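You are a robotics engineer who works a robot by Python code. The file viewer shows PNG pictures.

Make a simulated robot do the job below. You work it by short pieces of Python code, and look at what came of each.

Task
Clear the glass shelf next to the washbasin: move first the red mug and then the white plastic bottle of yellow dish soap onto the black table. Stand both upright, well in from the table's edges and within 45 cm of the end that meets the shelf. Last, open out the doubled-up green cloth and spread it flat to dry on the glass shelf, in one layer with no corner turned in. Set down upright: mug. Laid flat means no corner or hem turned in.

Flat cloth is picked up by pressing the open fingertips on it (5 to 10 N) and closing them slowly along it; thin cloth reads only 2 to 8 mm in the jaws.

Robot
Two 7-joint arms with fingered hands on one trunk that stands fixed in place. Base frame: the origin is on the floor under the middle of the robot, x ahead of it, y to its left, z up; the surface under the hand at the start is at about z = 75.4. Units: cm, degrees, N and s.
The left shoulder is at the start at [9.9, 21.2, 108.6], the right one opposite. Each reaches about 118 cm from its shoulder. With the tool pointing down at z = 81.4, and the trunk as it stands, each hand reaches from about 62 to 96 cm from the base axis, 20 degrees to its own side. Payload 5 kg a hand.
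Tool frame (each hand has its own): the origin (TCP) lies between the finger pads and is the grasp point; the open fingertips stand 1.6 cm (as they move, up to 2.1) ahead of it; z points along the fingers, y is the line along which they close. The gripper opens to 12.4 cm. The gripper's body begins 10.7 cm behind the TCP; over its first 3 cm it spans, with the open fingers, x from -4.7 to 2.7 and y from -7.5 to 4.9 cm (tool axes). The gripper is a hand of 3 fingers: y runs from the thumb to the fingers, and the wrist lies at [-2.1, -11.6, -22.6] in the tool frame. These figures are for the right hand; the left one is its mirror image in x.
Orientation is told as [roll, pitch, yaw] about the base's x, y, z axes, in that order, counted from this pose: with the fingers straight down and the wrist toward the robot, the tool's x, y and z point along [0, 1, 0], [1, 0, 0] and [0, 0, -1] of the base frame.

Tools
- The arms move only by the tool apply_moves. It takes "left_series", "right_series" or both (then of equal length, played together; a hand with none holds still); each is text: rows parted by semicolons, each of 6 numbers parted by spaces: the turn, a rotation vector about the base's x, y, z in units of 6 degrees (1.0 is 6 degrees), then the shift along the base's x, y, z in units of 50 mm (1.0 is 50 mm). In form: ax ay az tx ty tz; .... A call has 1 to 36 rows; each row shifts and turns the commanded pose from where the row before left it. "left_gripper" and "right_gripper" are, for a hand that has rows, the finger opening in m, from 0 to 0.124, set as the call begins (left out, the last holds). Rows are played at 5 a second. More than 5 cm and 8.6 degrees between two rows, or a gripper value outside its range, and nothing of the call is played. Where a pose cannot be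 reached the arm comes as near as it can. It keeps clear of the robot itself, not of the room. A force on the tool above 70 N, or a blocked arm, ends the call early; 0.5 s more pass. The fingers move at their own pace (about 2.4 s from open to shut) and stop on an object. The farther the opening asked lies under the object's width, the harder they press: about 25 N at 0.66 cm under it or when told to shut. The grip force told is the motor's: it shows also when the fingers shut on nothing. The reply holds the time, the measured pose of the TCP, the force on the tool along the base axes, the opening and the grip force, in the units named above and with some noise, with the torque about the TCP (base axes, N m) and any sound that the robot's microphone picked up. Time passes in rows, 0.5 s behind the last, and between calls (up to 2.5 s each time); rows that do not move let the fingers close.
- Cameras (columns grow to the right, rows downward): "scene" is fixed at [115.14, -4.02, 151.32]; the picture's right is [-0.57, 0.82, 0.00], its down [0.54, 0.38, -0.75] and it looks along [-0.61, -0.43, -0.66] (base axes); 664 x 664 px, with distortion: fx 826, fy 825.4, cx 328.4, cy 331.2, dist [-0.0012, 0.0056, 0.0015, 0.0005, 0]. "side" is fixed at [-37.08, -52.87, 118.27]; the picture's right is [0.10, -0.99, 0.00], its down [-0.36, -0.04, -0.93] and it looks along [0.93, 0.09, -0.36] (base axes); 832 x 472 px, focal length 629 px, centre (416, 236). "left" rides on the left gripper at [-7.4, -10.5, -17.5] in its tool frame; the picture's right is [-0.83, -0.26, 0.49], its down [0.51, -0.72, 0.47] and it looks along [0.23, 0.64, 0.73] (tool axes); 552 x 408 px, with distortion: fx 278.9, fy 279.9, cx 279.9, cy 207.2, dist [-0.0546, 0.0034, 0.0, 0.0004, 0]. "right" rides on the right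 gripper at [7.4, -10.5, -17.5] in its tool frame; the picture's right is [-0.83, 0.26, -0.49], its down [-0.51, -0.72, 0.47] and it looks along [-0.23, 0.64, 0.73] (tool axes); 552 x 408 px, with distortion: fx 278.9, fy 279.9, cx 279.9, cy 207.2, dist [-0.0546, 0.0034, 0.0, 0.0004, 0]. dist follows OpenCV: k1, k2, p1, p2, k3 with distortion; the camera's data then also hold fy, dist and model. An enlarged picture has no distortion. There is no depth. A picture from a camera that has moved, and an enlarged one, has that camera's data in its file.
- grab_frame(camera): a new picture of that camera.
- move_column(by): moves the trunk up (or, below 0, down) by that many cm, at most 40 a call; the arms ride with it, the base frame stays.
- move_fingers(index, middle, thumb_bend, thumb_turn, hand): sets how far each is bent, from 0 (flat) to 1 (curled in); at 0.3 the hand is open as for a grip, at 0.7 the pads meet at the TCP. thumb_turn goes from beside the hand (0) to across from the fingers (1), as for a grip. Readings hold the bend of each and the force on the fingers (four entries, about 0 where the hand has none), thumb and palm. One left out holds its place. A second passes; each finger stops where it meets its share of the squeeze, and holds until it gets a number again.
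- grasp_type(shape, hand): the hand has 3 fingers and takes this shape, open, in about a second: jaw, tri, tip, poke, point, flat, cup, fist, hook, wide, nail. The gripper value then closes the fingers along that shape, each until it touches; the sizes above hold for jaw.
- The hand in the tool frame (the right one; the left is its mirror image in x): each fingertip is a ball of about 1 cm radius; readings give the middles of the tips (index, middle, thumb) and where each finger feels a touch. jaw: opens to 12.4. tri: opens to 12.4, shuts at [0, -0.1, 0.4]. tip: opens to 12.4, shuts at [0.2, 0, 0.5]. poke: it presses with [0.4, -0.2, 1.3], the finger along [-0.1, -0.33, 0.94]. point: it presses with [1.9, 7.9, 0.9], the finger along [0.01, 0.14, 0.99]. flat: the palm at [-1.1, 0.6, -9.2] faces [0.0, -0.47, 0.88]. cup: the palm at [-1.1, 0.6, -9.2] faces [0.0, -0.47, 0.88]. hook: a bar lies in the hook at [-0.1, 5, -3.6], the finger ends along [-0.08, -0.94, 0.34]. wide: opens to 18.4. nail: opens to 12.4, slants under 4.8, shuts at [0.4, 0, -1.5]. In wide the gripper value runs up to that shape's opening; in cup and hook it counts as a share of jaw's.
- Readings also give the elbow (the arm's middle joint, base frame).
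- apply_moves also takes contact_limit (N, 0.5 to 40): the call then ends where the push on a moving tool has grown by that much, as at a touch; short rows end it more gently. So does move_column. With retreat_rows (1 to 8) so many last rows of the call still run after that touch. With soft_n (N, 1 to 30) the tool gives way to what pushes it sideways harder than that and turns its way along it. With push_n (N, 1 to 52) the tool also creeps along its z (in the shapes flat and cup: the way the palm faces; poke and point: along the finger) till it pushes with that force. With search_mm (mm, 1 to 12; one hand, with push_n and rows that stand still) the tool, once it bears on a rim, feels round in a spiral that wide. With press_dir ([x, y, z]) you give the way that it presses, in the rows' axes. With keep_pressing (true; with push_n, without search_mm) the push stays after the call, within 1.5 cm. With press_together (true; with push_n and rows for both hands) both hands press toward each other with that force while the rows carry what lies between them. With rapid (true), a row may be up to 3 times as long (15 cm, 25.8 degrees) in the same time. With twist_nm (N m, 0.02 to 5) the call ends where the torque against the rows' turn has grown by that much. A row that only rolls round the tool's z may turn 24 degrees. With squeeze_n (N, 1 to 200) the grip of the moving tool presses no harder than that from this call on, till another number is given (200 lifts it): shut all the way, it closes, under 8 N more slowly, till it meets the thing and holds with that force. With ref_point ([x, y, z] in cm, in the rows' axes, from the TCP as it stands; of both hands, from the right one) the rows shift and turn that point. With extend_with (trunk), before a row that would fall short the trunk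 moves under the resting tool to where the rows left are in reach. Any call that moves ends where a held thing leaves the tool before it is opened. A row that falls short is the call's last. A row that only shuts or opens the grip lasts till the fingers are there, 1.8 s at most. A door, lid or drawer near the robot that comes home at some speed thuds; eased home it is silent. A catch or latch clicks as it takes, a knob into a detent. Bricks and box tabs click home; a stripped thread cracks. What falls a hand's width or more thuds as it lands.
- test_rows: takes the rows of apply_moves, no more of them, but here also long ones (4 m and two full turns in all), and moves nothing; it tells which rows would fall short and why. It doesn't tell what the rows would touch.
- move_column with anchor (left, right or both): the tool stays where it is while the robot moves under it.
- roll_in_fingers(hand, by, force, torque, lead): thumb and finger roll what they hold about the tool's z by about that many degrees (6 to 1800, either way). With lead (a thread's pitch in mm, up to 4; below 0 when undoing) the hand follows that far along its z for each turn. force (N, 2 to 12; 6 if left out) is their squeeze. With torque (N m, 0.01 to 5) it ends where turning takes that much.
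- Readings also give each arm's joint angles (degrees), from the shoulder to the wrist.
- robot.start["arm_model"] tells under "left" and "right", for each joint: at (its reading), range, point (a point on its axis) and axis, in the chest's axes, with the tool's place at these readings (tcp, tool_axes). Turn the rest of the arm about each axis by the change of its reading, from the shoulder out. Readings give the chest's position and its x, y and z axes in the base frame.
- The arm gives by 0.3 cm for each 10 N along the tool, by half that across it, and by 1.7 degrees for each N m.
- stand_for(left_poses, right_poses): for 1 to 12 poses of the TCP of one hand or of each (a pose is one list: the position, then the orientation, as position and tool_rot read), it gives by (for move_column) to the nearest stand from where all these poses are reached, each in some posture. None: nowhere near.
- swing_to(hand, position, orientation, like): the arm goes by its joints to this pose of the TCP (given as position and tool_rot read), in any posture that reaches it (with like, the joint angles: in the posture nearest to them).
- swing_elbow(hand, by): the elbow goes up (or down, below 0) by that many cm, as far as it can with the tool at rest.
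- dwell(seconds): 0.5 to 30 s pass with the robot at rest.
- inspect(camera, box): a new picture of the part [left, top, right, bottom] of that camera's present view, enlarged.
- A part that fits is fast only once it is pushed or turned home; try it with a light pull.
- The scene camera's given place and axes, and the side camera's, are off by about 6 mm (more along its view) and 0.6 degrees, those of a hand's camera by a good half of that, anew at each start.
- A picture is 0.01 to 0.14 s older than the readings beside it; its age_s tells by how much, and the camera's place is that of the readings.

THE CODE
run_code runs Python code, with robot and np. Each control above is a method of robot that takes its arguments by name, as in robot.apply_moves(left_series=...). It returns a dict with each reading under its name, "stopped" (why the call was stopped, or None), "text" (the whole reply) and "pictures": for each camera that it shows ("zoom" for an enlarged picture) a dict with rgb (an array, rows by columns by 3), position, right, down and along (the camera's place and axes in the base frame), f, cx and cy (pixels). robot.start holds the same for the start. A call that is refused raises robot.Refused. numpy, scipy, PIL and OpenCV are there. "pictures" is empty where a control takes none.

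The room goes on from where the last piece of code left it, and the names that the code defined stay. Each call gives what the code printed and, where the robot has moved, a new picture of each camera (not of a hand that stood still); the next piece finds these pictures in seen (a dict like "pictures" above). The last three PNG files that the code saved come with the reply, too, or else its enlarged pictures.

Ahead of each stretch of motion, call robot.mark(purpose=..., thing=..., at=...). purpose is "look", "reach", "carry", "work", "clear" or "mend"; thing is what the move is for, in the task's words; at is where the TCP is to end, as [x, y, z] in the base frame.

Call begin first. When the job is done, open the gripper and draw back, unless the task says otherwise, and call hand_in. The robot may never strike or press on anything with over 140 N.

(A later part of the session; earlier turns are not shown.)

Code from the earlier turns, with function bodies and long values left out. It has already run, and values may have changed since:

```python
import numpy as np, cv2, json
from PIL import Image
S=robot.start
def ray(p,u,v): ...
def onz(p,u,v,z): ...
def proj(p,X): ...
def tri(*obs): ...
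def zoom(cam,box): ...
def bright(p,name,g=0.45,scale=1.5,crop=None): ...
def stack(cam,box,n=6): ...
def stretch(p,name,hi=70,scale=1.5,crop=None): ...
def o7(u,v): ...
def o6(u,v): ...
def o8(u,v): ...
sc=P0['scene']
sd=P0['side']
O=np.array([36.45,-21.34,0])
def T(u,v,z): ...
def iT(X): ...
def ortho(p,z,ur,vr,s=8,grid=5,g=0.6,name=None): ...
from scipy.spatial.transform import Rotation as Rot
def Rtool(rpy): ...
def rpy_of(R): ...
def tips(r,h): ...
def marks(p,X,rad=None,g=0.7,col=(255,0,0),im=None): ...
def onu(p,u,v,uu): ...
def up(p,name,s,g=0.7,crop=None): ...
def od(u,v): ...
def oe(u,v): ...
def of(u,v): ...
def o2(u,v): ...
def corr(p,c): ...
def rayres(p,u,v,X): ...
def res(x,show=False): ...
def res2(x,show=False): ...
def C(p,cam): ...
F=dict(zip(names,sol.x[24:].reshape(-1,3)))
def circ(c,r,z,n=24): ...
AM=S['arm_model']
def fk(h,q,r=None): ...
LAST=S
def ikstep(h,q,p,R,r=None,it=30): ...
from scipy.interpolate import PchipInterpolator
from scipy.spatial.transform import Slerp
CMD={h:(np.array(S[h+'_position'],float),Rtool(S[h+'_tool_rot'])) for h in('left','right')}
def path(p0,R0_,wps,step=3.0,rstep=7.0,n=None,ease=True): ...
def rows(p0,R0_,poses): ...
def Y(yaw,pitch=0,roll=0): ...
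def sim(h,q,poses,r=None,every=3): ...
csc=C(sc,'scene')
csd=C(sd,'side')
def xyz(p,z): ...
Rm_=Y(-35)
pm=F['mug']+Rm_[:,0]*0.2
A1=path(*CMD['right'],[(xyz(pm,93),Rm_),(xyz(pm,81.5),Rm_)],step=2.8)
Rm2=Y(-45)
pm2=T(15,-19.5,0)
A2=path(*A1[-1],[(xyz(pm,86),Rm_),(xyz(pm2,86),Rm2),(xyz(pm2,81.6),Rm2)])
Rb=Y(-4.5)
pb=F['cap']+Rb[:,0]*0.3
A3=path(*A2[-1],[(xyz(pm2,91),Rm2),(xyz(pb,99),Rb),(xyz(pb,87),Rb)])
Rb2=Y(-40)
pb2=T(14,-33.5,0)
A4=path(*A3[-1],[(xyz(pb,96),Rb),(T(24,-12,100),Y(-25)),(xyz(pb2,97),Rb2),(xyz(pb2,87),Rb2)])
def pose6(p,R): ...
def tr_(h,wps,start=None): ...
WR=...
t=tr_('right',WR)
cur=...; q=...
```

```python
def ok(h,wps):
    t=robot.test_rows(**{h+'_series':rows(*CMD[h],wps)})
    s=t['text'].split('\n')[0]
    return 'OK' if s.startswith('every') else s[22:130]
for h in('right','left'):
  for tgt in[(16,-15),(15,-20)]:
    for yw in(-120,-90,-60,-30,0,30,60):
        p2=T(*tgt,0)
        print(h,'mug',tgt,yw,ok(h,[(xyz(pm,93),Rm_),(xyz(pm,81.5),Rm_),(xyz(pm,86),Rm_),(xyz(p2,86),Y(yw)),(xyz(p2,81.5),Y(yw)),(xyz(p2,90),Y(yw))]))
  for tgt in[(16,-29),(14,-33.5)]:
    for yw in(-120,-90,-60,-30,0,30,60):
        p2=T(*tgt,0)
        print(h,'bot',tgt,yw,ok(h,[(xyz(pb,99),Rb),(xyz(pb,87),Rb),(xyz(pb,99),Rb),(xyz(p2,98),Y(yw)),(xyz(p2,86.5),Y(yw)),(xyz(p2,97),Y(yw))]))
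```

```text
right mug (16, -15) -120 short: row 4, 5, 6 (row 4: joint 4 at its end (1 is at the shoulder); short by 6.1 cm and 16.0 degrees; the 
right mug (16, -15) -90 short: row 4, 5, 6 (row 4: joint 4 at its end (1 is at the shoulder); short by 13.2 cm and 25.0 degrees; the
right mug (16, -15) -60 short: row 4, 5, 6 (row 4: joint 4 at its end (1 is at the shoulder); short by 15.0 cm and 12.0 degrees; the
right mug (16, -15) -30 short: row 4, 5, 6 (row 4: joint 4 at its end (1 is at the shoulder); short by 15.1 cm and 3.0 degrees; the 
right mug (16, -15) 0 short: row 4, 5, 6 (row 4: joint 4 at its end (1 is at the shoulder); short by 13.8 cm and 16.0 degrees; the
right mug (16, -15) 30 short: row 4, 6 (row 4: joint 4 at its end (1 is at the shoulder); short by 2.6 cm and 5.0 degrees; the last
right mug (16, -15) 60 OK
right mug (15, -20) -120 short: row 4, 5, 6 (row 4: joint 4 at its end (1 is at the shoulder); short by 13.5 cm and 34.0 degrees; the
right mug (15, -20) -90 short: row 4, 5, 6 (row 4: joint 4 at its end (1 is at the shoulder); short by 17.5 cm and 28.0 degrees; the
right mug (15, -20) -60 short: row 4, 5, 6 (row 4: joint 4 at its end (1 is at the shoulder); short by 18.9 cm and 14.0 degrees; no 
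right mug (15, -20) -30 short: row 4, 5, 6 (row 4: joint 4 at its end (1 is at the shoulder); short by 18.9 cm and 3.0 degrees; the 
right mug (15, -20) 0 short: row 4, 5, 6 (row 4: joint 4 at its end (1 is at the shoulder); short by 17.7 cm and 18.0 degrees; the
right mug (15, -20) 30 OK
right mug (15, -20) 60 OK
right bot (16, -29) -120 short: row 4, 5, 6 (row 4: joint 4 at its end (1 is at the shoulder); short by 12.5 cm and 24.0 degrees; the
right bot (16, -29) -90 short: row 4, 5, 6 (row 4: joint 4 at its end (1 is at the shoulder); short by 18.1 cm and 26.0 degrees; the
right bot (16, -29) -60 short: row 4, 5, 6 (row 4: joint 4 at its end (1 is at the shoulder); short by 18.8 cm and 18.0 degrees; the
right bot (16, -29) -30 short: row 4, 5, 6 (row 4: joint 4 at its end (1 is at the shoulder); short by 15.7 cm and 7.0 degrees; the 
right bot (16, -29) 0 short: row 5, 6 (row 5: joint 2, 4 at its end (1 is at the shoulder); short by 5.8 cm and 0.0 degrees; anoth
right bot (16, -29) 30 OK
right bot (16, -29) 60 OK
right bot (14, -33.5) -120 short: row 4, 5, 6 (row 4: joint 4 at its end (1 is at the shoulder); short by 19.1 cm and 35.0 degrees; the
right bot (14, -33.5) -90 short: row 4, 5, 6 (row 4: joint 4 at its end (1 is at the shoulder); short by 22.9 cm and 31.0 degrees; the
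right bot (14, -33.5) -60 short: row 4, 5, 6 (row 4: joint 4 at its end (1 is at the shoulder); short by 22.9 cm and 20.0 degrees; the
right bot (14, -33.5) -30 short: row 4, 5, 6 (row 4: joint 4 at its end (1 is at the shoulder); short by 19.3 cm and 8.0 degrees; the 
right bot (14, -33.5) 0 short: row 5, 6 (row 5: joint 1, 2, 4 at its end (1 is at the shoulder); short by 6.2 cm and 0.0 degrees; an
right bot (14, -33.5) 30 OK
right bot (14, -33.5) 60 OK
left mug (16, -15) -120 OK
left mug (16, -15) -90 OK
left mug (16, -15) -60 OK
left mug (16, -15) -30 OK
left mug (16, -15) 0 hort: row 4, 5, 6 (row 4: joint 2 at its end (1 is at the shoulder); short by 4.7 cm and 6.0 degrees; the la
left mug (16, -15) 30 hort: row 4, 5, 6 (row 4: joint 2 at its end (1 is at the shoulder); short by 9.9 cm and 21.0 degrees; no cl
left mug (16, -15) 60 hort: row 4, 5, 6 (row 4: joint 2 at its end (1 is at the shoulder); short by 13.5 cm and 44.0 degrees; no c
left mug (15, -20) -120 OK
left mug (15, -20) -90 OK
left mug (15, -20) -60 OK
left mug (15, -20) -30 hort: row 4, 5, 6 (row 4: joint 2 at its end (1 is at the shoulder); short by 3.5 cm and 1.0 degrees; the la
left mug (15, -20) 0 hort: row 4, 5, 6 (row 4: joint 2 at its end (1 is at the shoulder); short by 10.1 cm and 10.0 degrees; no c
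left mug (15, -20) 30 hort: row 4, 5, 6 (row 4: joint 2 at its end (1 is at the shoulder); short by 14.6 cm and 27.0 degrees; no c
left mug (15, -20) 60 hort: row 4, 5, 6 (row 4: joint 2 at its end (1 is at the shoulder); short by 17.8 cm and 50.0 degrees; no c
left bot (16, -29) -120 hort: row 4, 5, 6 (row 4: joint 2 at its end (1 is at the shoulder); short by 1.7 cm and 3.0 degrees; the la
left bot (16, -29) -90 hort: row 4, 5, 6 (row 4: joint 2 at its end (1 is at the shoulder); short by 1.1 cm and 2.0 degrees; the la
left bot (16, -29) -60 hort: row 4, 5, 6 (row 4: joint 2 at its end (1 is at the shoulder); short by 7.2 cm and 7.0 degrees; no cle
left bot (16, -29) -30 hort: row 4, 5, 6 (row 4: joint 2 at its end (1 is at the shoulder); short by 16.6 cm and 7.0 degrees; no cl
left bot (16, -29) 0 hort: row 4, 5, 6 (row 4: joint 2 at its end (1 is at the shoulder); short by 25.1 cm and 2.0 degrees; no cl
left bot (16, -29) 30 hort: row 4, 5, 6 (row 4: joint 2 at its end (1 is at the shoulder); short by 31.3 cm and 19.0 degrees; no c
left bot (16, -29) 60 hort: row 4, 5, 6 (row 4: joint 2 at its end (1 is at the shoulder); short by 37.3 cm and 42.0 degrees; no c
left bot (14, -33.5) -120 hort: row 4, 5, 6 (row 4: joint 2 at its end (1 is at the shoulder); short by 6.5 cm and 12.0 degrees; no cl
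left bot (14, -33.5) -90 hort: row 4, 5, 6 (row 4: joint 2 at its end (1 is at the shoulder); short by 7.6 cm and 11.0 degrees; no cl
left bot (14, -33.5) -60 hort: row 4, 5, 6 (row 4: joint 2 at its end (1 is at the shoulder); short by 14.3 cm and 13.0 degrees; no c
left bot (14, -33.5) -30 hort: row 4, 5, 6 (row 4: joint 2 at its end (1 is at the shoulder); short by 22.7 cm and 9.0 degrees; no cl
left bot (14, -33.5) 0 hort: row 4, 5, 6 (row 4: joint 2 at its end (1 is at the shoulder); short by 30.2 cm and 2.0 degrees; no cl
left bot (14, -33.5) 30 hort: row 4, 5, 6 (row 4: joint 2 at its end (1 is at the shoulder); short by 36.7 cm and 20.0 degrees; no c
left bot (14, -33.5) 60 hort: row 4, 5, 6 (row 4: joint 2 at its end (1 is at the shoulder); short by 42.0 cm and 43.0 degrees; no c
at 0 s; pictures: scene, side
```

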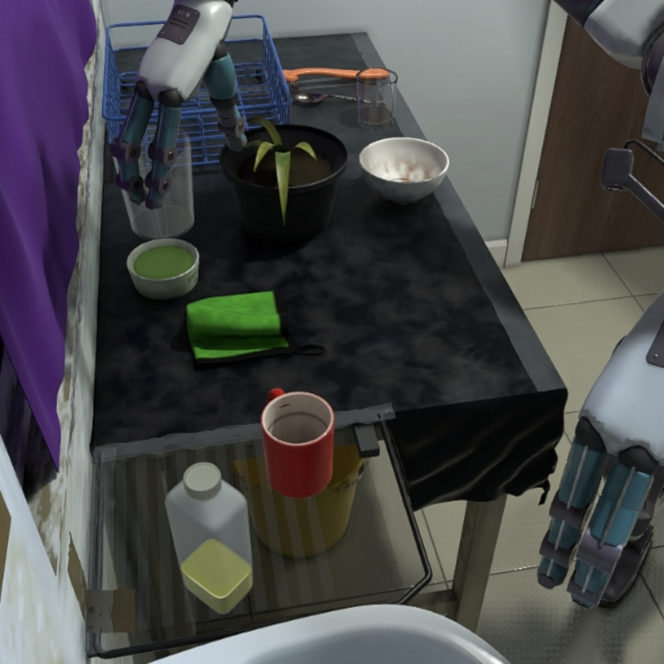

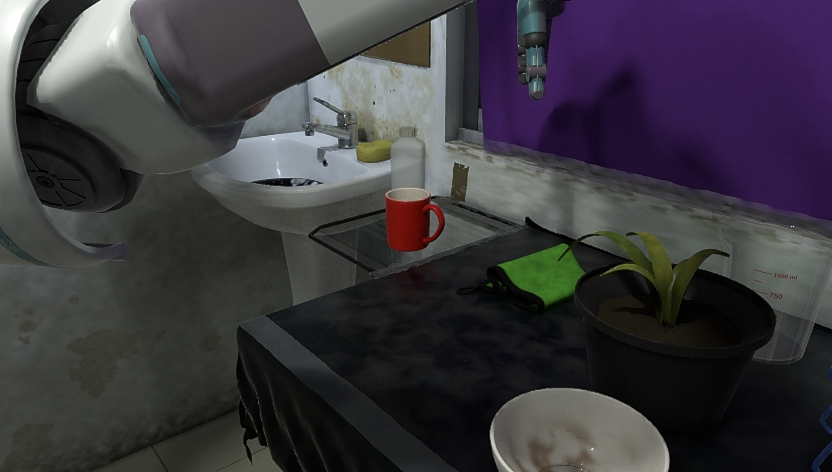

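```python
LOG=[]
def show(r,hs=('left','right')):
    print('t',r.get('t'),'stopped:',r['stopped'])
    for h in hs:
        print(' ',h,'uvz',iT(r[h+'_position']),'rot',r[h+'_tool_rot'],'F',r[h+'_force'],'w',r[h+'_grip_width'],'gf',r[h+'_finger_force'],'ff',r[h+'_finger forces'],'\n     q',r[h+'_joint angles'],'elb',iT(r[h+'_elbow']))
    known_=('t:','left_','right_','trunk travel','chest ','at ')
    for l in r['text'].split('\n'):
        if not l.startswith(known_): print('  #',l)
def play(left=None,right=None,quiet=False,**kw):
    global LAST
    a={}
    if left is not None: a['left_series']=rows(*CMD['left'],left)
    if right is not None: a['right_series']=rows(*CMD['right'],right)
    r=robot.apply_moves(**a,**kw);LAST=r;LOG.append(r)
    for h,ps in(('left',left),('right',right)):
        if ps is None: continue
        if r['stopped'] or 'push_n' in kw or 'soft_n' in kw: CMD[h]=(np.array(r[h+'_position'],float),Rtool(r[h+'_tool_rot']))
        else: CMD[h]=(np.array(ps[-1][0]),ps[-1][1])
    if not quiet: show(r,[h for h,ps in(('left',left),('right',right)) if ps is not None])
    return r
def test(left=None,right=None):
    a={}
    if left is not None: a['left_series']=rows(*CMD['left'],left)
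    if right is not None: a['right_series']=rows(*CMD['right'],right)
    t=robot.test_rows(**a)['text'];print(t.split('\n')[0] if 'every row' in t else t);return 'every row is in reach' in t
def hold(h,n=1): return [CMD[h]]*n
def mark(purpose,thing,at): robot.mark(purpose=purpose,thing=thing,at=[round(float(x),1) for x in at])
Rm_=Y(-38);pm=F['mug']-Rm_[:,0]*0.2
A1=path(*CMD['left'],[(xyz(pm,93)+T(-1,1.5,0)-O,Rm_),(xyz(pm,88),Rm_),(xyz(pm,81.5),Rm_)],step=2.8)
print(len(A1))
if test(left=A1):
    mark('reach','red mug',A1[-1][0])
    r=play(left=A1)
    if not r['stopped']:
        r=play(left=hold('left',1),left_gripper=0.06,squeeze_n=18)
        print(r['text'])
```

```text
20
every row is in reach
t 4.5 stopped: None
  left uvz [35.02  7.11 81.57] rot [0.1, -0.1, -37.8] F [1.0, 0.3, -0.2] w 12.36 gf 0.1 ff [0.1, 0.0, 0.1, 0.0, 0.0, 0.0] 
     q [120.8, -6.8, -90.1, 85.8, 52.9, -69.8, 60.5] elb [ -9.24  37.96 103.73]
  # left joints allow a turn about the tool's z of: [110.0, -70.0]
t 6.2 stopped: None
  left uvz [35.04  7.14 81.55] rot [0.1, 0.0, -37.8] F [1.4, 0.5, 0.2] w 6.98 gf 18.1 ff [9.8, 6.6, 0.1, 0.1, 16.1, 0.0] 
     q [120.9, -6.8, -90.1, 85.8, 52.9, -69.8, 60.4] elb [ -9.24  37.96 103.73]
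  # left joints allow a turn about the tool's z of: [110.0, -70.0]
t: 6.2
left_position: [66.28, -41.07, 81.55]
left_tool_rot: [0.1, 0.0, -37.8]
left_force: [1.4, 0.5, 0.2]
left_mean force: [-0.01, -0.29, 0.0]
left_torque: [0.01, -0.02, 0.03]
left_grip_width: 6.98
left_finger_force: 18.1
left_shape: jaw
left_bend: [0.48, 0.48, 0.47, 0.99]
left_finger forces: [9.8, 6.6, 0.1, 0.1, 16.1, 0.0]
left_fingertips: [[-0.93, 4.39, 0.49], [1.63, 4.41, 0.48], [0.04, -4.61, 0.38]]
left_touch: [[-0.7, 3.71, 0.53], [1.42, 3.73, 0.46], [0.05, -3.81, 0.48]]
left_joint angles: [120.9, -6.8, -90.1, 85.8, 52.9, -69.8, 60.4]
left_elbow: [56.76, 12.04, 103.73]
right_position: [57.8, -60.67, 105.39]
right_tool_rot: [-0.1, 0.0, 0.0]
right_force: [-0.8, 0.7, -0.7]
right_mean force: [-0.26, -0.04, -0.09]
right_torque: [0.0, 0.01, 0.01]
right_grip_width: 12.36
right_finger_force: 0.1
right_shape: jaw
right_bend: [0.3, 0.3, 0.3, 0.97]
right_finger forces: [0.0, 0.0, 0.1, 0.1, 0.0, 0.0]
right_fingertips: [[0.9, 7.08, 0.4], [-1.62, 7.26, 0.47], [0.0, -7.22, 0.23]]
right_joint angles: [67.2, 117.5, -27.2, 110.2, 109.4, -51.4, 8.0]
right_elbow: [2.12, -64.57, 127.82]
left joints allow a turn about the tool's z of: [110.0, -70.0]
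trunk travel left (down, up): [-27.5, 28.8]
chest position: [8.32, -0.03, 109.75]
chest axes: [[0.807, 0.0, -0.5905], [0.0, 1.0, 0.0001], [0.5905, -0.0001, 0.807]]
at 6 s; pictures: scene, left, side
```

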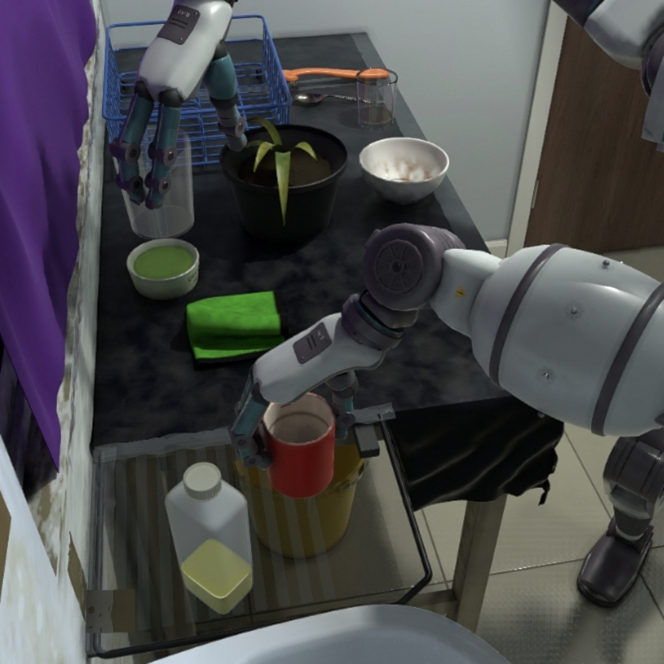

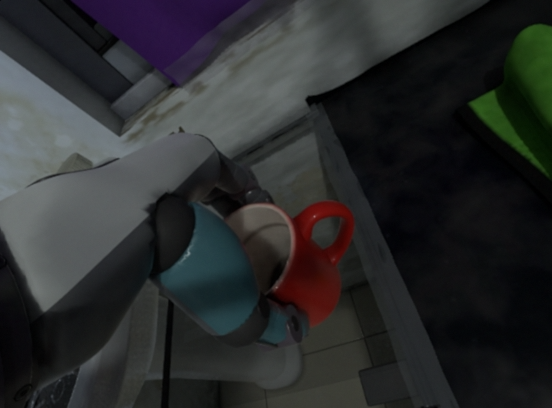

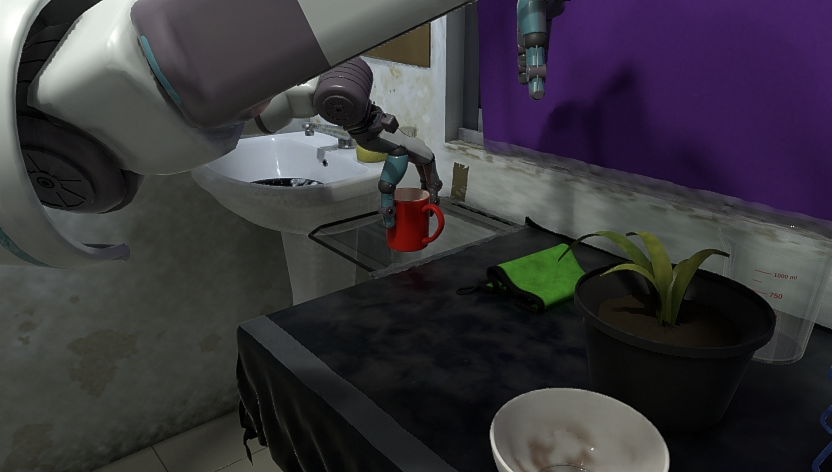

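```python
Rm2=Y(-62);pm2=T(16,-17,0)
A2=path(*CMD['left'],[(xyz(pm,84.5)+T(-0.5,-0.6,0)-O,Rm_),(T(26,-4,87),Y(-50)),(xyz(pm2,84.5)+T(0.5,0.6,0)-O,Rm2),(xyz(pm2,82.2),Rm2)],step=2.2)
print(len(A2))
if test(left=A2):
    mark('carry','red mug',xyz(pm2,81.1))
    r=play(left=A2)
    print(r['left_touch'])
    if not r['stopped']:
        r=play(left=[(xyz(pm2,82.2-0.25*i),Rm2) for i in range(1,9)],contact_limit=3)
```

```text
20
every row is in reach
t 10.6 stopped: None
  left uvz [ 16.07 -17.11  82.17] rot [-0.2, 0.0, -62.1] F [0.0, 0.4, -2.5] w 6.93 gf 18.3 ff [9.8, 6.4, 0.0, 0.0, 16.2, 0.0] 
     q [121.1, -15.9, -92.2, 109.2, 51.5, -74.9, 67.5] elb [ -5.35  31.23 104.31]
  # left joints allow a turn about the tool's z of: [110.0, -30.0]
[[-0.8, 3.68, 0.56], [1.5, 3.7, 0.52], [0.12, -3.79, 0.39]]
t 12.0 stopped: stopped in row 5 (left hand): the force on the tool changed by as much as was asked; the commanded pose now lies on the row's line, as far along as the tool got
  left uvz [ 15.95 -17.11  81.38] rot [-0.1, 0.0, -62.0] F [-0.5, -0.2, -2.4] w 6.89 gf 17.9 ff [11.7, 7.7, 0.0, 0.0, 18.0, 0.1] 
     q [118.3, -15.7, -92.3, 109.1, 49.6, -75.8, 66.5] elb [ -5.89  31.18 102.5 ]
  # left joints allow a turn about the tool's z of: [110.0, -30.0]
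  # stopped in row 5 (left hand): the force on the tool changed by as much as was asked; the commanded pose now lies on the row's line, as far along as the tool got
at 12 s; pictures: scene, left, side
```

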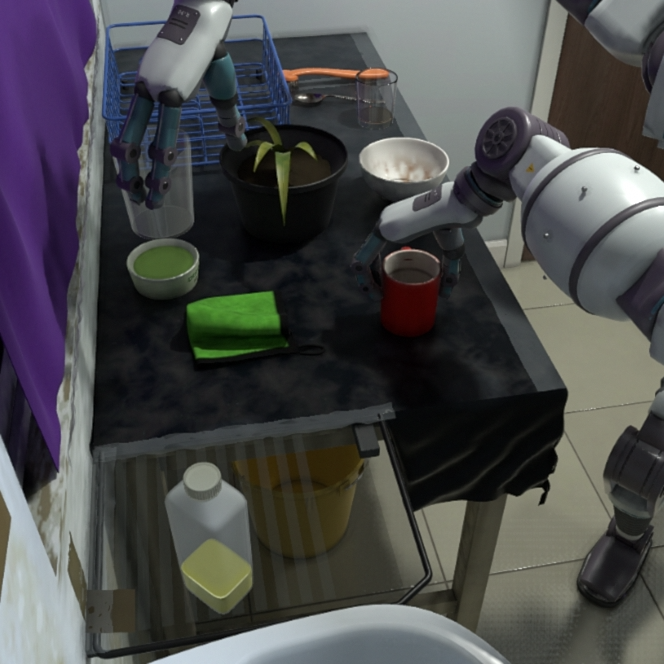

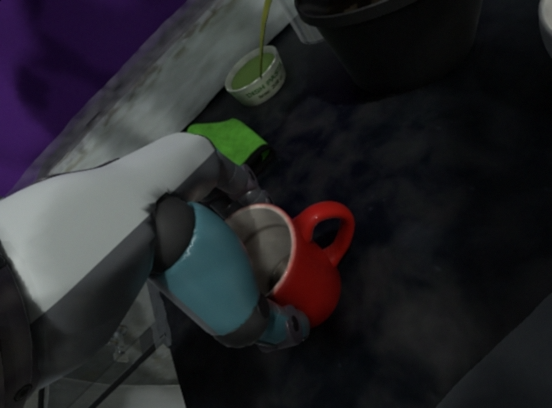

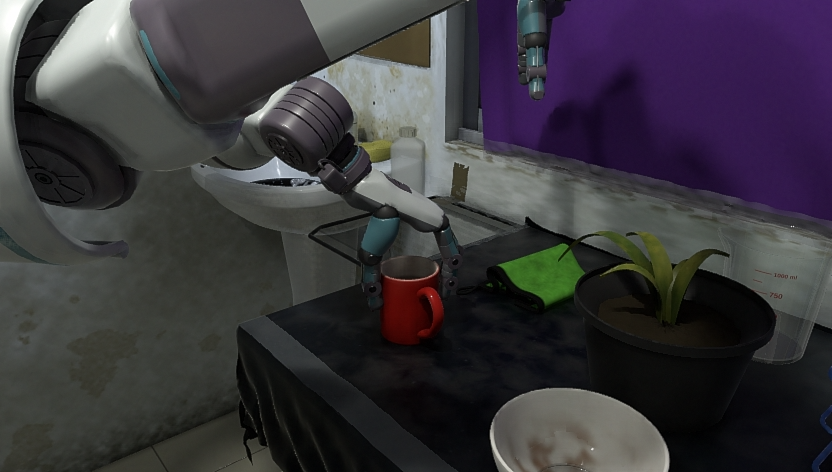

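```python
p,R=CMD['left']
r=play(left=[(xyz(pm2,81.25),Rm2),(xyz(pm2,81.15),Rm2)]+[(xyz(pm2,81.15),Rm2)]*2)
print(r.get('left_mean force'))
mark('clear','red mug',T(12,6,96))
r=play(left=hold('left',1),left_gripper=0.105)
L=path(*CMD['left'],[(xyz(pm2,88),Rm2)],step=2.5)
r=play(left=L)
Zh=zoom('left',[150,120,330,260])
stretch(Zh,'a.png',60,2)
```

```text
t 13.0 stopped: None
  left uvz [ 15.98 -16.96  81.5 ] rot [-0.1, 0.1, -62.0] F [-1.3, -1.0, 2.5] w 6.89 gf 18.4 ff [12.0, 7.8, 0.1, 0.1, 17.9, 0.0] 
     q [118.3, -15.6, -92.3, 109.1, 49.8, -75.7, 66.3] elb [ -5.76  31.28 102.43]
  # left joints allow a turn about the tool's z of: [110.0, -30.0]
[-1.04, -1.05, 1.86]
t 15.4 stopped: None
  left uvz [ 15.99 -16.94  81.51] rot [-0.2, 0.1, -62.1] F [0.2, 0.9, -0.4] w 10.62 gf 0.0 ff [0.0, 0.0, 0.0, 0.0, 0.0, 0.0] 
     q [118.3, -15.5, -92.3, 109.2, 49.6, -75.7, 66.3] elb [ -5.76  31.28 102.43]
  # left joints allow a turn about the tool's z of: [110.0, -30.0]
t 16.7 stopped: None
  left uvz [ 16.   -17.02  88.27] rot [0.3, 0.1, -62.2] F [-1.1, -0.8, -0.2] w 10.62 gf 0.1 ff [0.0, 0.1, 0.0, 0.0, 0.0, 0.0] 
     q [125.9, -16.0, -87.8, 109.4, 57.1, -76.4, 66.7] elb [ -5.36  31.1  108.72]
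  # left joints allow a turn about the tool's z of: [110.0, -30.0]
at 17 s; pictures: scene, left, side, a.png
```

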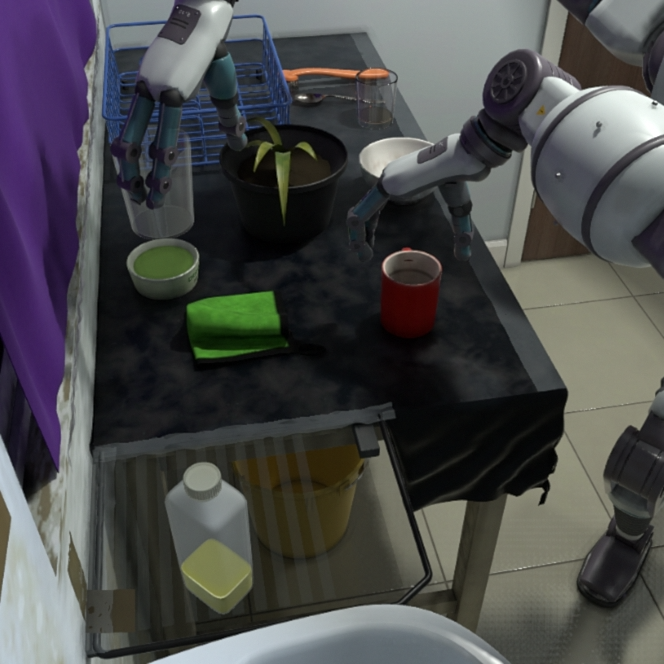

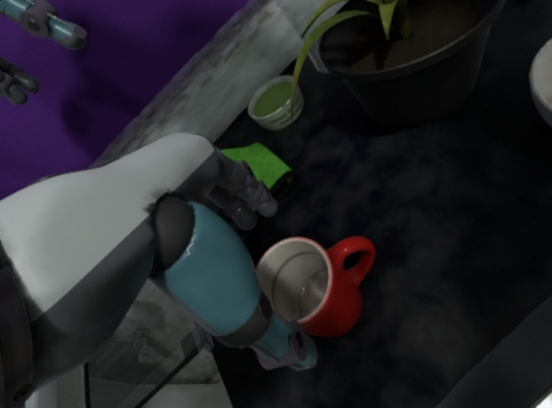

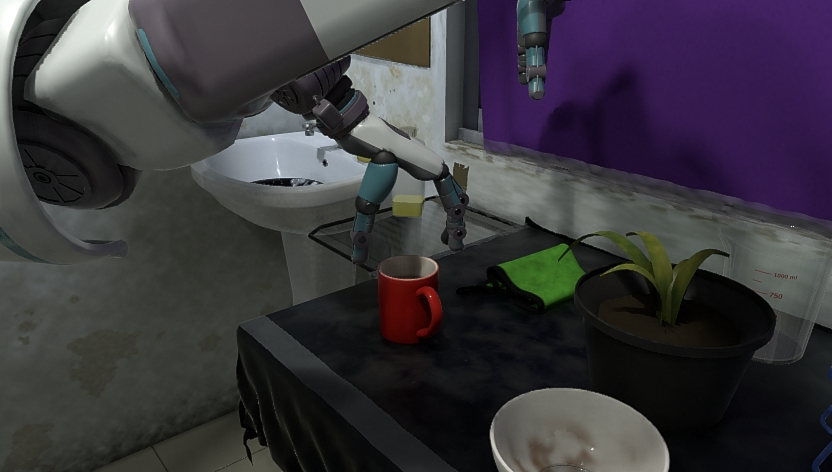

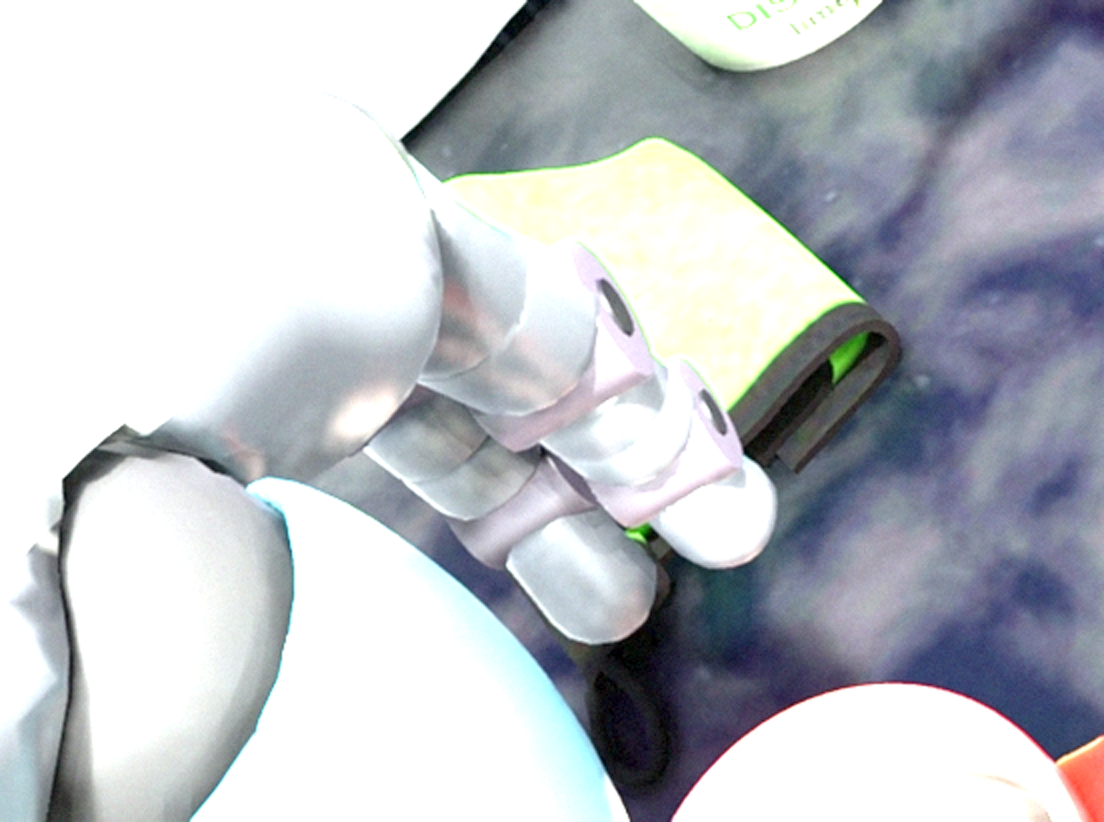

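```python
def sync(h,r=None):
    r=r or LAST; CMD[h]=(np.array(r[h+'_position'],float),Rtool(r[h+'_tool_rot']))
sync('left');sync('right')
Rb=Y(-4.5);pb=F['cap']+Rb[:,0]*0.3
Rr=path(*CMD['right'],[(xyz(pb,99)+T(0,-2,0)-O,Rb),(xyz(pb,94),Rb),(xyz(pb,86.8),Rb)],step=2.8)
L=path(*CMD['left'],[(T(14,2,92),Y(-55))],n=12);L=L+[L[-1]]*(len(Rr)-len(L))
print(len(Rr))
Rb2=Y(42);pb2=T(15,-32,0)
sim('right',LAST['right_joint angles'],Rr+path(*Rr[-1],[(xyz(pb,93),Rb),(T(33,-8,97),Y(15)),(T(21,-28,97),Y(36)),(xyz(pb2,93),Rb2),(xyz(pb2,87.5),Rb2)]),every=5)
if test(left=L,right=Rr):
    mark('reach','white plastic bottle of yellow dish soap',Rr[-1][0])
    r=play(left=L,right=Rr,right_gripper=0.095)
    if not r['stopped']:
        r=play(right=hold('right',1),right_gripper=0.035,squeeze_n=14)
        print(r['right_touch'])
```

```text
20
0 tcp [ 43.08 -10.56 105.38] elb [  7.44 -53.79 128.24] wr [ 36.33 -20.2  127.93] [ 63. 116. -23. 111. 107. -51.  11.] 0.0
5 tcp [ 44.29   2.7  104.48] elb [ 14.48 -44.44 131.8 ] wr [ 37.31  -6.77 127.03] [ 32. 119.   5. 108. 101. -47.  27.] 0.0
10 tcp [ 45.17  14.44 101.46] elb [ 17.83 -32.23 136.69] wr [ 37.9    5.19 124.01] [ 12. 131.  16. 102. 101. -39.  38.] 0.0
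15 tcp [45.33 20.61 94.02] elb [ 19.98 -23.73 136.62] wr [ 37.91  11.47 116.56] [  1. 138.  17. 100.  95. -30.  51.] 0.0
20 tcp [45.33 20.61 88.74] elb [ 20.94 -21.49 135.56] wr [ 37.91  11.47 111.29] [ -3. 140.  14. 101.  88. -25.  59.] 0.0
25 tcp [44.62 18.76 94.43] elb [ 19.82 -26.47 136.2 ] wr [ 37.79   9.17 116.97] [  3. 135.  16. 102.  97. -30.  44.] 0.0
30 tcp [39.19  5.43 96.46] elb [ 15.71 -43.75 130.71] wr [ 33.83  -5.05 119.01] [ 28. 118.   2. 115.  97. -38.  27.] 0.0
35 tcp [ 31.74 -10.42  97.  ] elb [  2.86 -57.02 127.77] wr [ 28.27 -21.67 119.55] [ 75. 120. -42. 126. 113. -41.  -6.] 0.0
40 tcp [ 24.63 -23.48  97.  ] elb [-10.22 -63.22 124.36] wr [ 23.79 -35.22 119.55] [ 98. 132. -64. 128. 131. -52. -41.] 0.0
45 tcp [ 15.61 -31.67  94.31] elb [-21.6  -65.07 120.63] wr [ 16.84 -43.38 116.86] [109. 144. -75. 132. 135. -63. -61.] 0.0
49 tcp [ 15.  -32.   87.5] elb [-20.99 -65.47 119.05] wr [ 16.52 -43.68 110.05] [110. 143. -85. 133. 130. -58. -65.] 0.0
every row is in reach
t 21.1 stopped: None
  left uvz [13.84  2.03 91.86] rot [-0.1, -0.2, -54.8] F [-0.2, 0.0, -0.2] w 10.62 gf 0.0 ff [0.0, 0.0, 0.0, 0.0, 0.0, 0.0] 
     q [130.4, 6.2, -86.2, 120.0, 63.2, -73.1, 64.0] elb [-16.22  46.36 112.66]
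  right uvz [45.45 20.58 86.82] rot [-0.1, -0.1, -4.2] F [-0.3, -0.4, 0.3] w 9.48 gf 0.1 ff [0.0, 0.0, 0.0, 0.1, 0.0, 0.0] 
     q [-8.8, 132.3, 24.2, 100.4, 80.1, -32.5, 59.1] elb [ 23.46 -24.69 130.36]
  # left joints allow a turn about the tool's z of: [130.0, -120.0]
  # right joints allow a turn about the tool's z of: [140.0, -170.0]
t 22.8 stopped: None
  right uvz [45.46 20.58 86.79] rot [0.0, -0.2, -4.2] F [0.3, -0.5, 0.0] w 4.62 gf 14.5 ff [8.7, 4.7, 0.1, 0.0, 13.4, 0.0] 
     q [-8.8, 132.3, 24.2, 100.4, 80.1, -32.4, 59.1] elb [ 23.46 -24.69 130.36]
  # right joints allow a turn about the tool's z of: [140.0, -170.0]
[[0.85, 2.35, 0.52], [-1.47, 2.4, 0.47], [-0.02, -2.74, 0.27]]
at 23 s; pictures: scene, right, left, side
```

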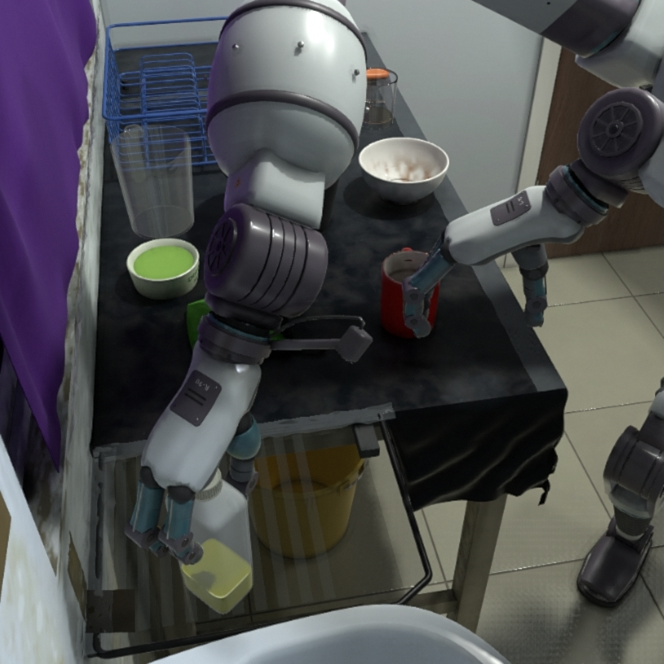

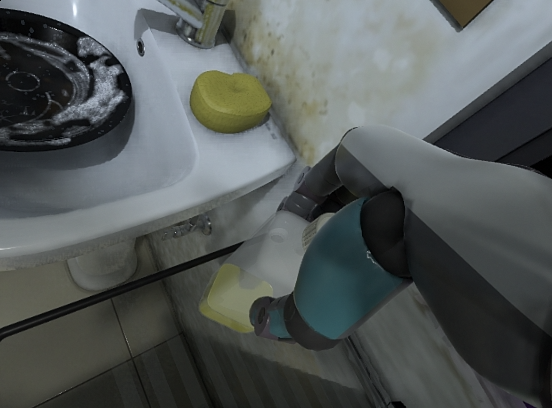

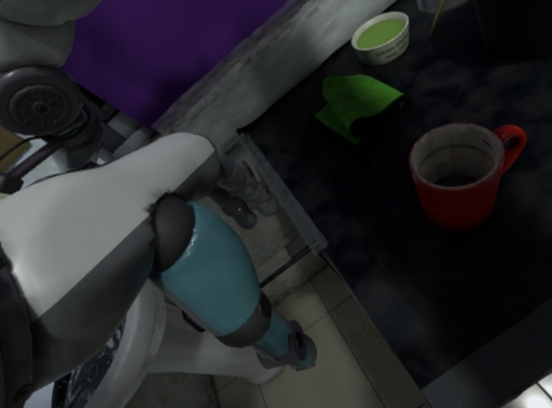

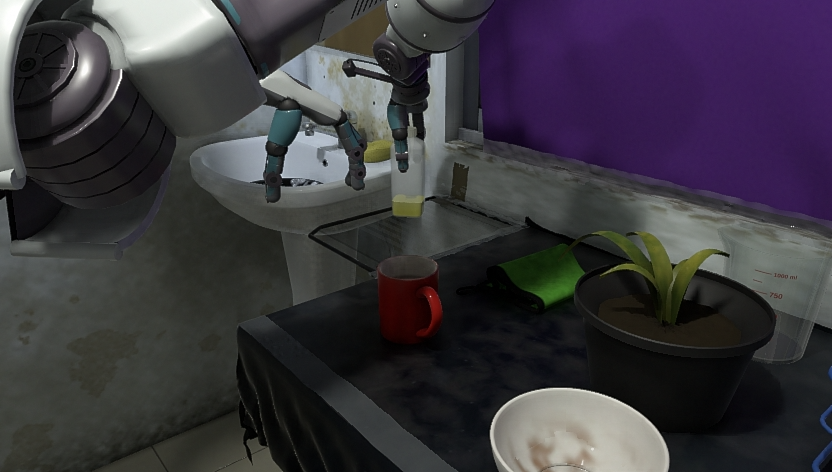

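```python
Zl1=stack('left',[300,60,420,170],4);stretch(Zl1,'a.png',45,2)
Rb2=Y(42);pb2=T(15,-32.5,0)
Rr=path(*CMD['right'],[(xyz(pb,91.5)+T(-0.4,-0.8,0)-O,Rb),(T(35,-4,97.5),Y(12)),(T(24,-25,98.5),Y(34)),(xyz(pb2,94)+T(0.6,-0.1,0)-O,Rb2),(xyz(pb2,87.7),Rb2)],step=2.8)
print(len(Rr))
if test(right=Rr):
    mark('carry','white plastic bottle of yellow dish soap',xyz(pb2,86.7))
    r=play(right=Rr)
    print(r['right_touch'])
    if not r['stopped'] and np.linalg.norm(np.array(r['right_position'])-Rr[-1][0])<0.6:
        r=play(right=[(xyz(pb2,87.7-0.2*i),Rb2) for i in range(1,10)],contact_limit=2.5)
```

```text
32
every row is in reach
t 26.9 stopped: stopped in row 17 (right hand): the arm was blocked (forearm on something outside); the commanded pose is now the measured one
  right uvz [33.96 -6.36 97.79] rot [0.3, -0.8, 14.3] F [-0.6, -0.6, -1.3] w 4.55 gf 14.0 ff [8.8, 4.9, 0.1, 0.0, 13.9, 0.0] 
     q [32.9, 68.3, 35.7, 123.3, 81.3, -90.8, 8.4] elb [ 14.28 -49.33  92.99]
  # right joints allow a turn about the tool's z of: [170.0, -100.0]
  # the right forearm leant on something, up to 28 N
  # stops so far: 1
  # stopped in row 17 (right hand): the arm was blocked (forearm on something outside); the commanded pose is now the measured one
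[[0.79, 2.39, 0.41], [-1.54, 2.38, 0.44], [-0.03, -2.76, 0.31]]
at 27 s; pictures: scene, right, side, a.png
```

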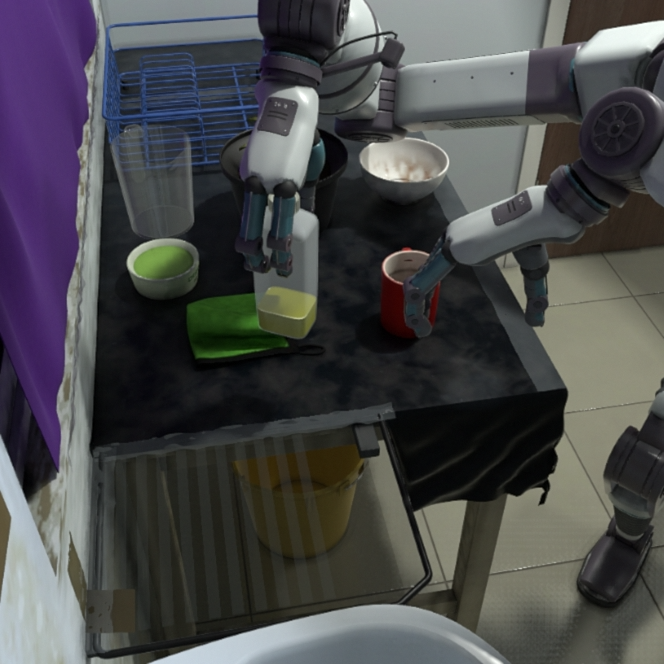

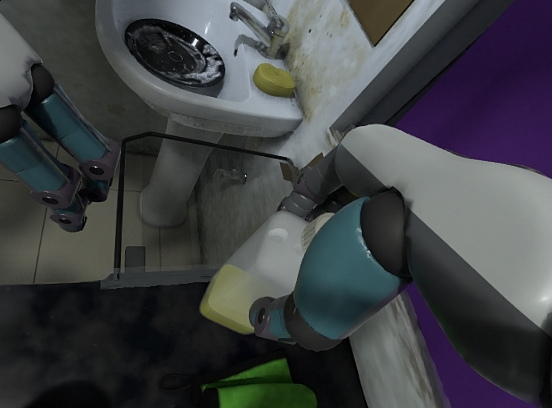

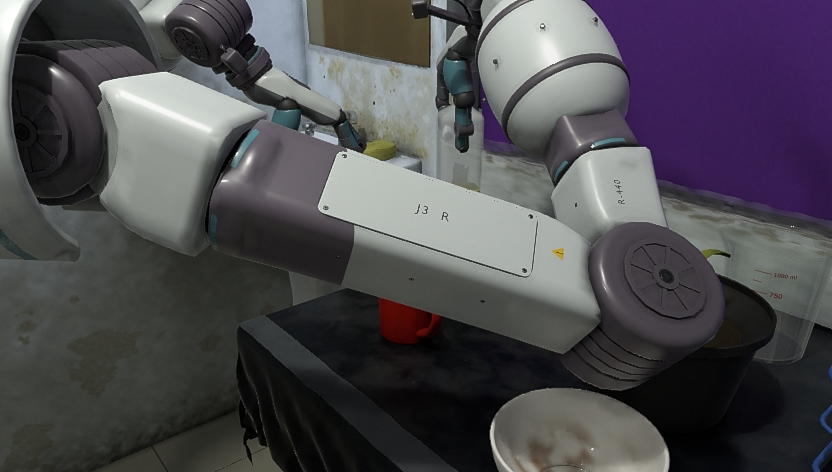

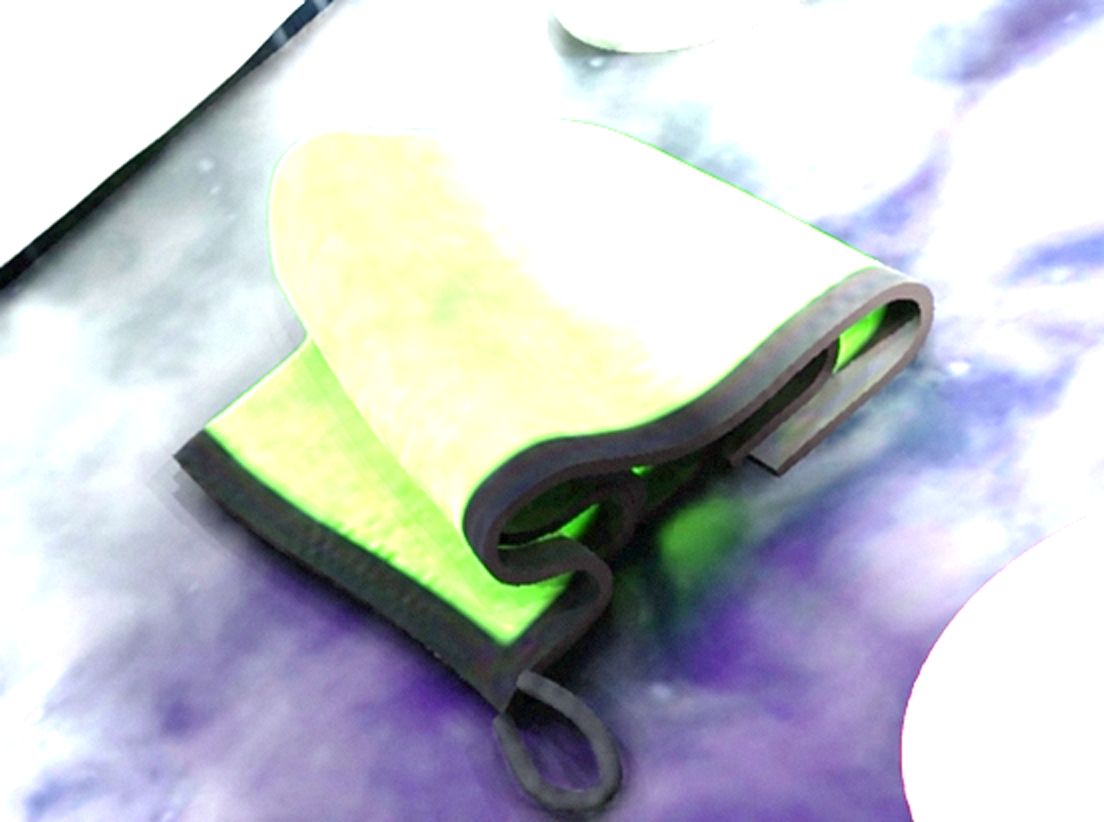

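```python
def swivels(h,p,R,q0,r=None,n=60,dq=6):
    """self-motion manifold through q0"""
    out=[];q0,e=ikstep(h,q0,p,R,r);rg=np.array(AM[h]['range'])
    for sgn in(1,-1):
        q=q0.copy();prev=None;lst=[]
        for k in range(n):
            P,Rc,pts,ax=fk(h,q,r);J=np.r_[np.cross(ax,P-pts).T/30,ax.T]
            nv=np.linalg.svd(J)[2][-1]
            nv=nv*(sgn if prev is None else np.sign(nv@prev));prev=nv
            qn=q+dq*nv
            if np.any(qn<rg[:,0]) or np.any(qn>rg[:,1]): break
            q,e=ikstep(h,qn,p,R,r);lst.append(q)
        out.append(lst)
    return out[1][::-1]+[q0]+out[0]
mid=np.array(AM['right']['range']).mean(1);half=np.diff(np.array(AM['right']['range']),axis=1)[:,0]/2
def lst(h,p,R,q0,ev=3):
    Q=swivels(h,p,R,q0)
    for q in Q[::ev]:
        x=(q-mid)/half
        print(np.round(q),'elb',iT(fk(h,q)[2][3]),'c2 %.2f c4 %.2f max %.2f'%((x**2).sum(),(x**4).sum(),np.abs(np.delete(x,3)).max()))
    return Q
print('now');Qn=lst('right',*CMD['right'],LAST['right_joint angles'])
print('target');Qt=lst('right',xyz(pb2,97),Rb2,[109,140,-75,132,135,-63,-61])
print('target low');Ql=lst('right',xyz(pb2,87),Rb2,[109,140,-75,132,135,-63,-61])
Zp=zoom('scene',[200,100,460,260])
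a=np.hstack([sc['rgb'][100:260,200:460],seen['scene']['rgb'][100:260,200:460]]);b=np.hstack([sd['rgb'][210:472,560:820],seen['side']['rgb'][210:472,560:820]])
Image.fromarray(cv2.resize(np.clip((np.vstack([a,b])/255.)**.6*255,0,255).astype(np.uint8),None,fx=2.2,fy=2.2)).save('a.png')
```

```text
now
[-65.  78. 115. 123.  94. -63.  10.] elb [ 10.3  -56.59 111.61] c2 2.77 c4 1.79 max 0.99
[-52.  79. 103. 123.  93. -66.  10.] elb [ 10.81 -56.29 109.5 ] c2 2.46 c4 1.30 max 0.88
[-38.  80.  92. 123.  91. -69.  10.] elb [ 11.22 -55.94 107.61] c2 2.19 c4 0.97 max 0.77
[-25.  79.  80. 123.  90. -71.  10.] elb [ 11.63 -55.49 105.77] c2 1.95 c4 0.76 max 0.65
[-11.  79.  69. 123.  89. -74.  10.] elb [ 12.08 -54.9  103.81] c2 1.76 c4 0.64 max 0.64
[  2.  77.  57. 123.  87. -77.  10.] elb [ 12.59 -54.05 101.52] c2 1.60 c4 0.59 max 0.67
[ 16.  75.  47. 123.  85. -82.  10.] elb [ 13.24 -52.71  98.6 ] c2 1.50 c4 0.60 max 0.71
[ 29.  70.  38. 123.  82. -88.   9.] elb [ 14.1  -50.38  94.65] c2 1.46 c4 0.66 max 0.77
[ 41.  64.  32. 123.  78. -97.   7.] elb [ 15.18 -46.35  89.66] c2 1.49 c4 0.81 max 0.84
[  51.   55.   30.  123.   73. -107.    5.] elb [ 16.23 -40.41  84.6 ] c2 1.61 c4 1.04 max 0.93
target
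[102. 147. -71. 131. 143. -63. -67.] elb [-22.87 -63.61 125.36] c2 3.28 c4 2.20 max 1.00
[114. 144. -72. 131. 135. -70. -59.] elb [-22.13 -65.76 117.76] c2 3.27 c4 2.04 max 0.96
[126. 141. -74. 131. 129. -78. -51.] elb [-20.42 -66.67 109.9 ] c2 3.33 c4 2.00 max 0.93
[139. 138. -77. 131. 124. -87. -45.] elb [-17.8  -66.23 102.25] c2 3.49 c4 2.11 max 0.90
[152. 136. -81. 131. 120. -96. -39.] elb [-14.44 -64.49  95.22] c2 3.73 c4 2.40 max 0.87
[ 166.  135.  -85.  131.  117. -105.  -34.] elb [-10.52 -61.6   89.08] c2 4.04 c4 2.92 max 0.96
target low
[ 77. 146. -81. 133. 162. -41. -98.] elb [-15.19 -56.78 137.82] c2 3.46 c4 2.62 max 0.99
[ 86. 145. -82. 133. 151. -44. -87.] elb [-17.38 -59.97 133.31] c2 3.31 c4 2.32 max 0.98
[ 96. 144. -84. 133. 141. -49. -78.] elb [-19.31 -62.81 127.77] c2 3.22 c4 2.11 max 0.97
[107. 143. -86. 133. 132. -56. -69.] elb [-20.79 -65.06 121.16] c2 3.21 c4 1.99 max 0.96
[119. 143. -88. 133. 125. -64. -61.] elb [-21.6  -66.39 113.64] c2 3.29 c4 1.98 max 0.95
[131. 142. -90. 133. 119. -73. -55.] elb [-21.54 -66.53 105.61] c2 3.45 c4 2.09 max 0.95
[144. 143. -92. 133. 114. -83. -50.] elb [-20.51 -65.31  97.5 ] c2 3.69 c4 2.34 max 0.95
[157. 143. -95. 133. 110. -93. -46.] elb [-18.5  -62.72  89.73] c2 4.01 c4 2.78 max 0.96
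at 27 s; pictures: a.png
```

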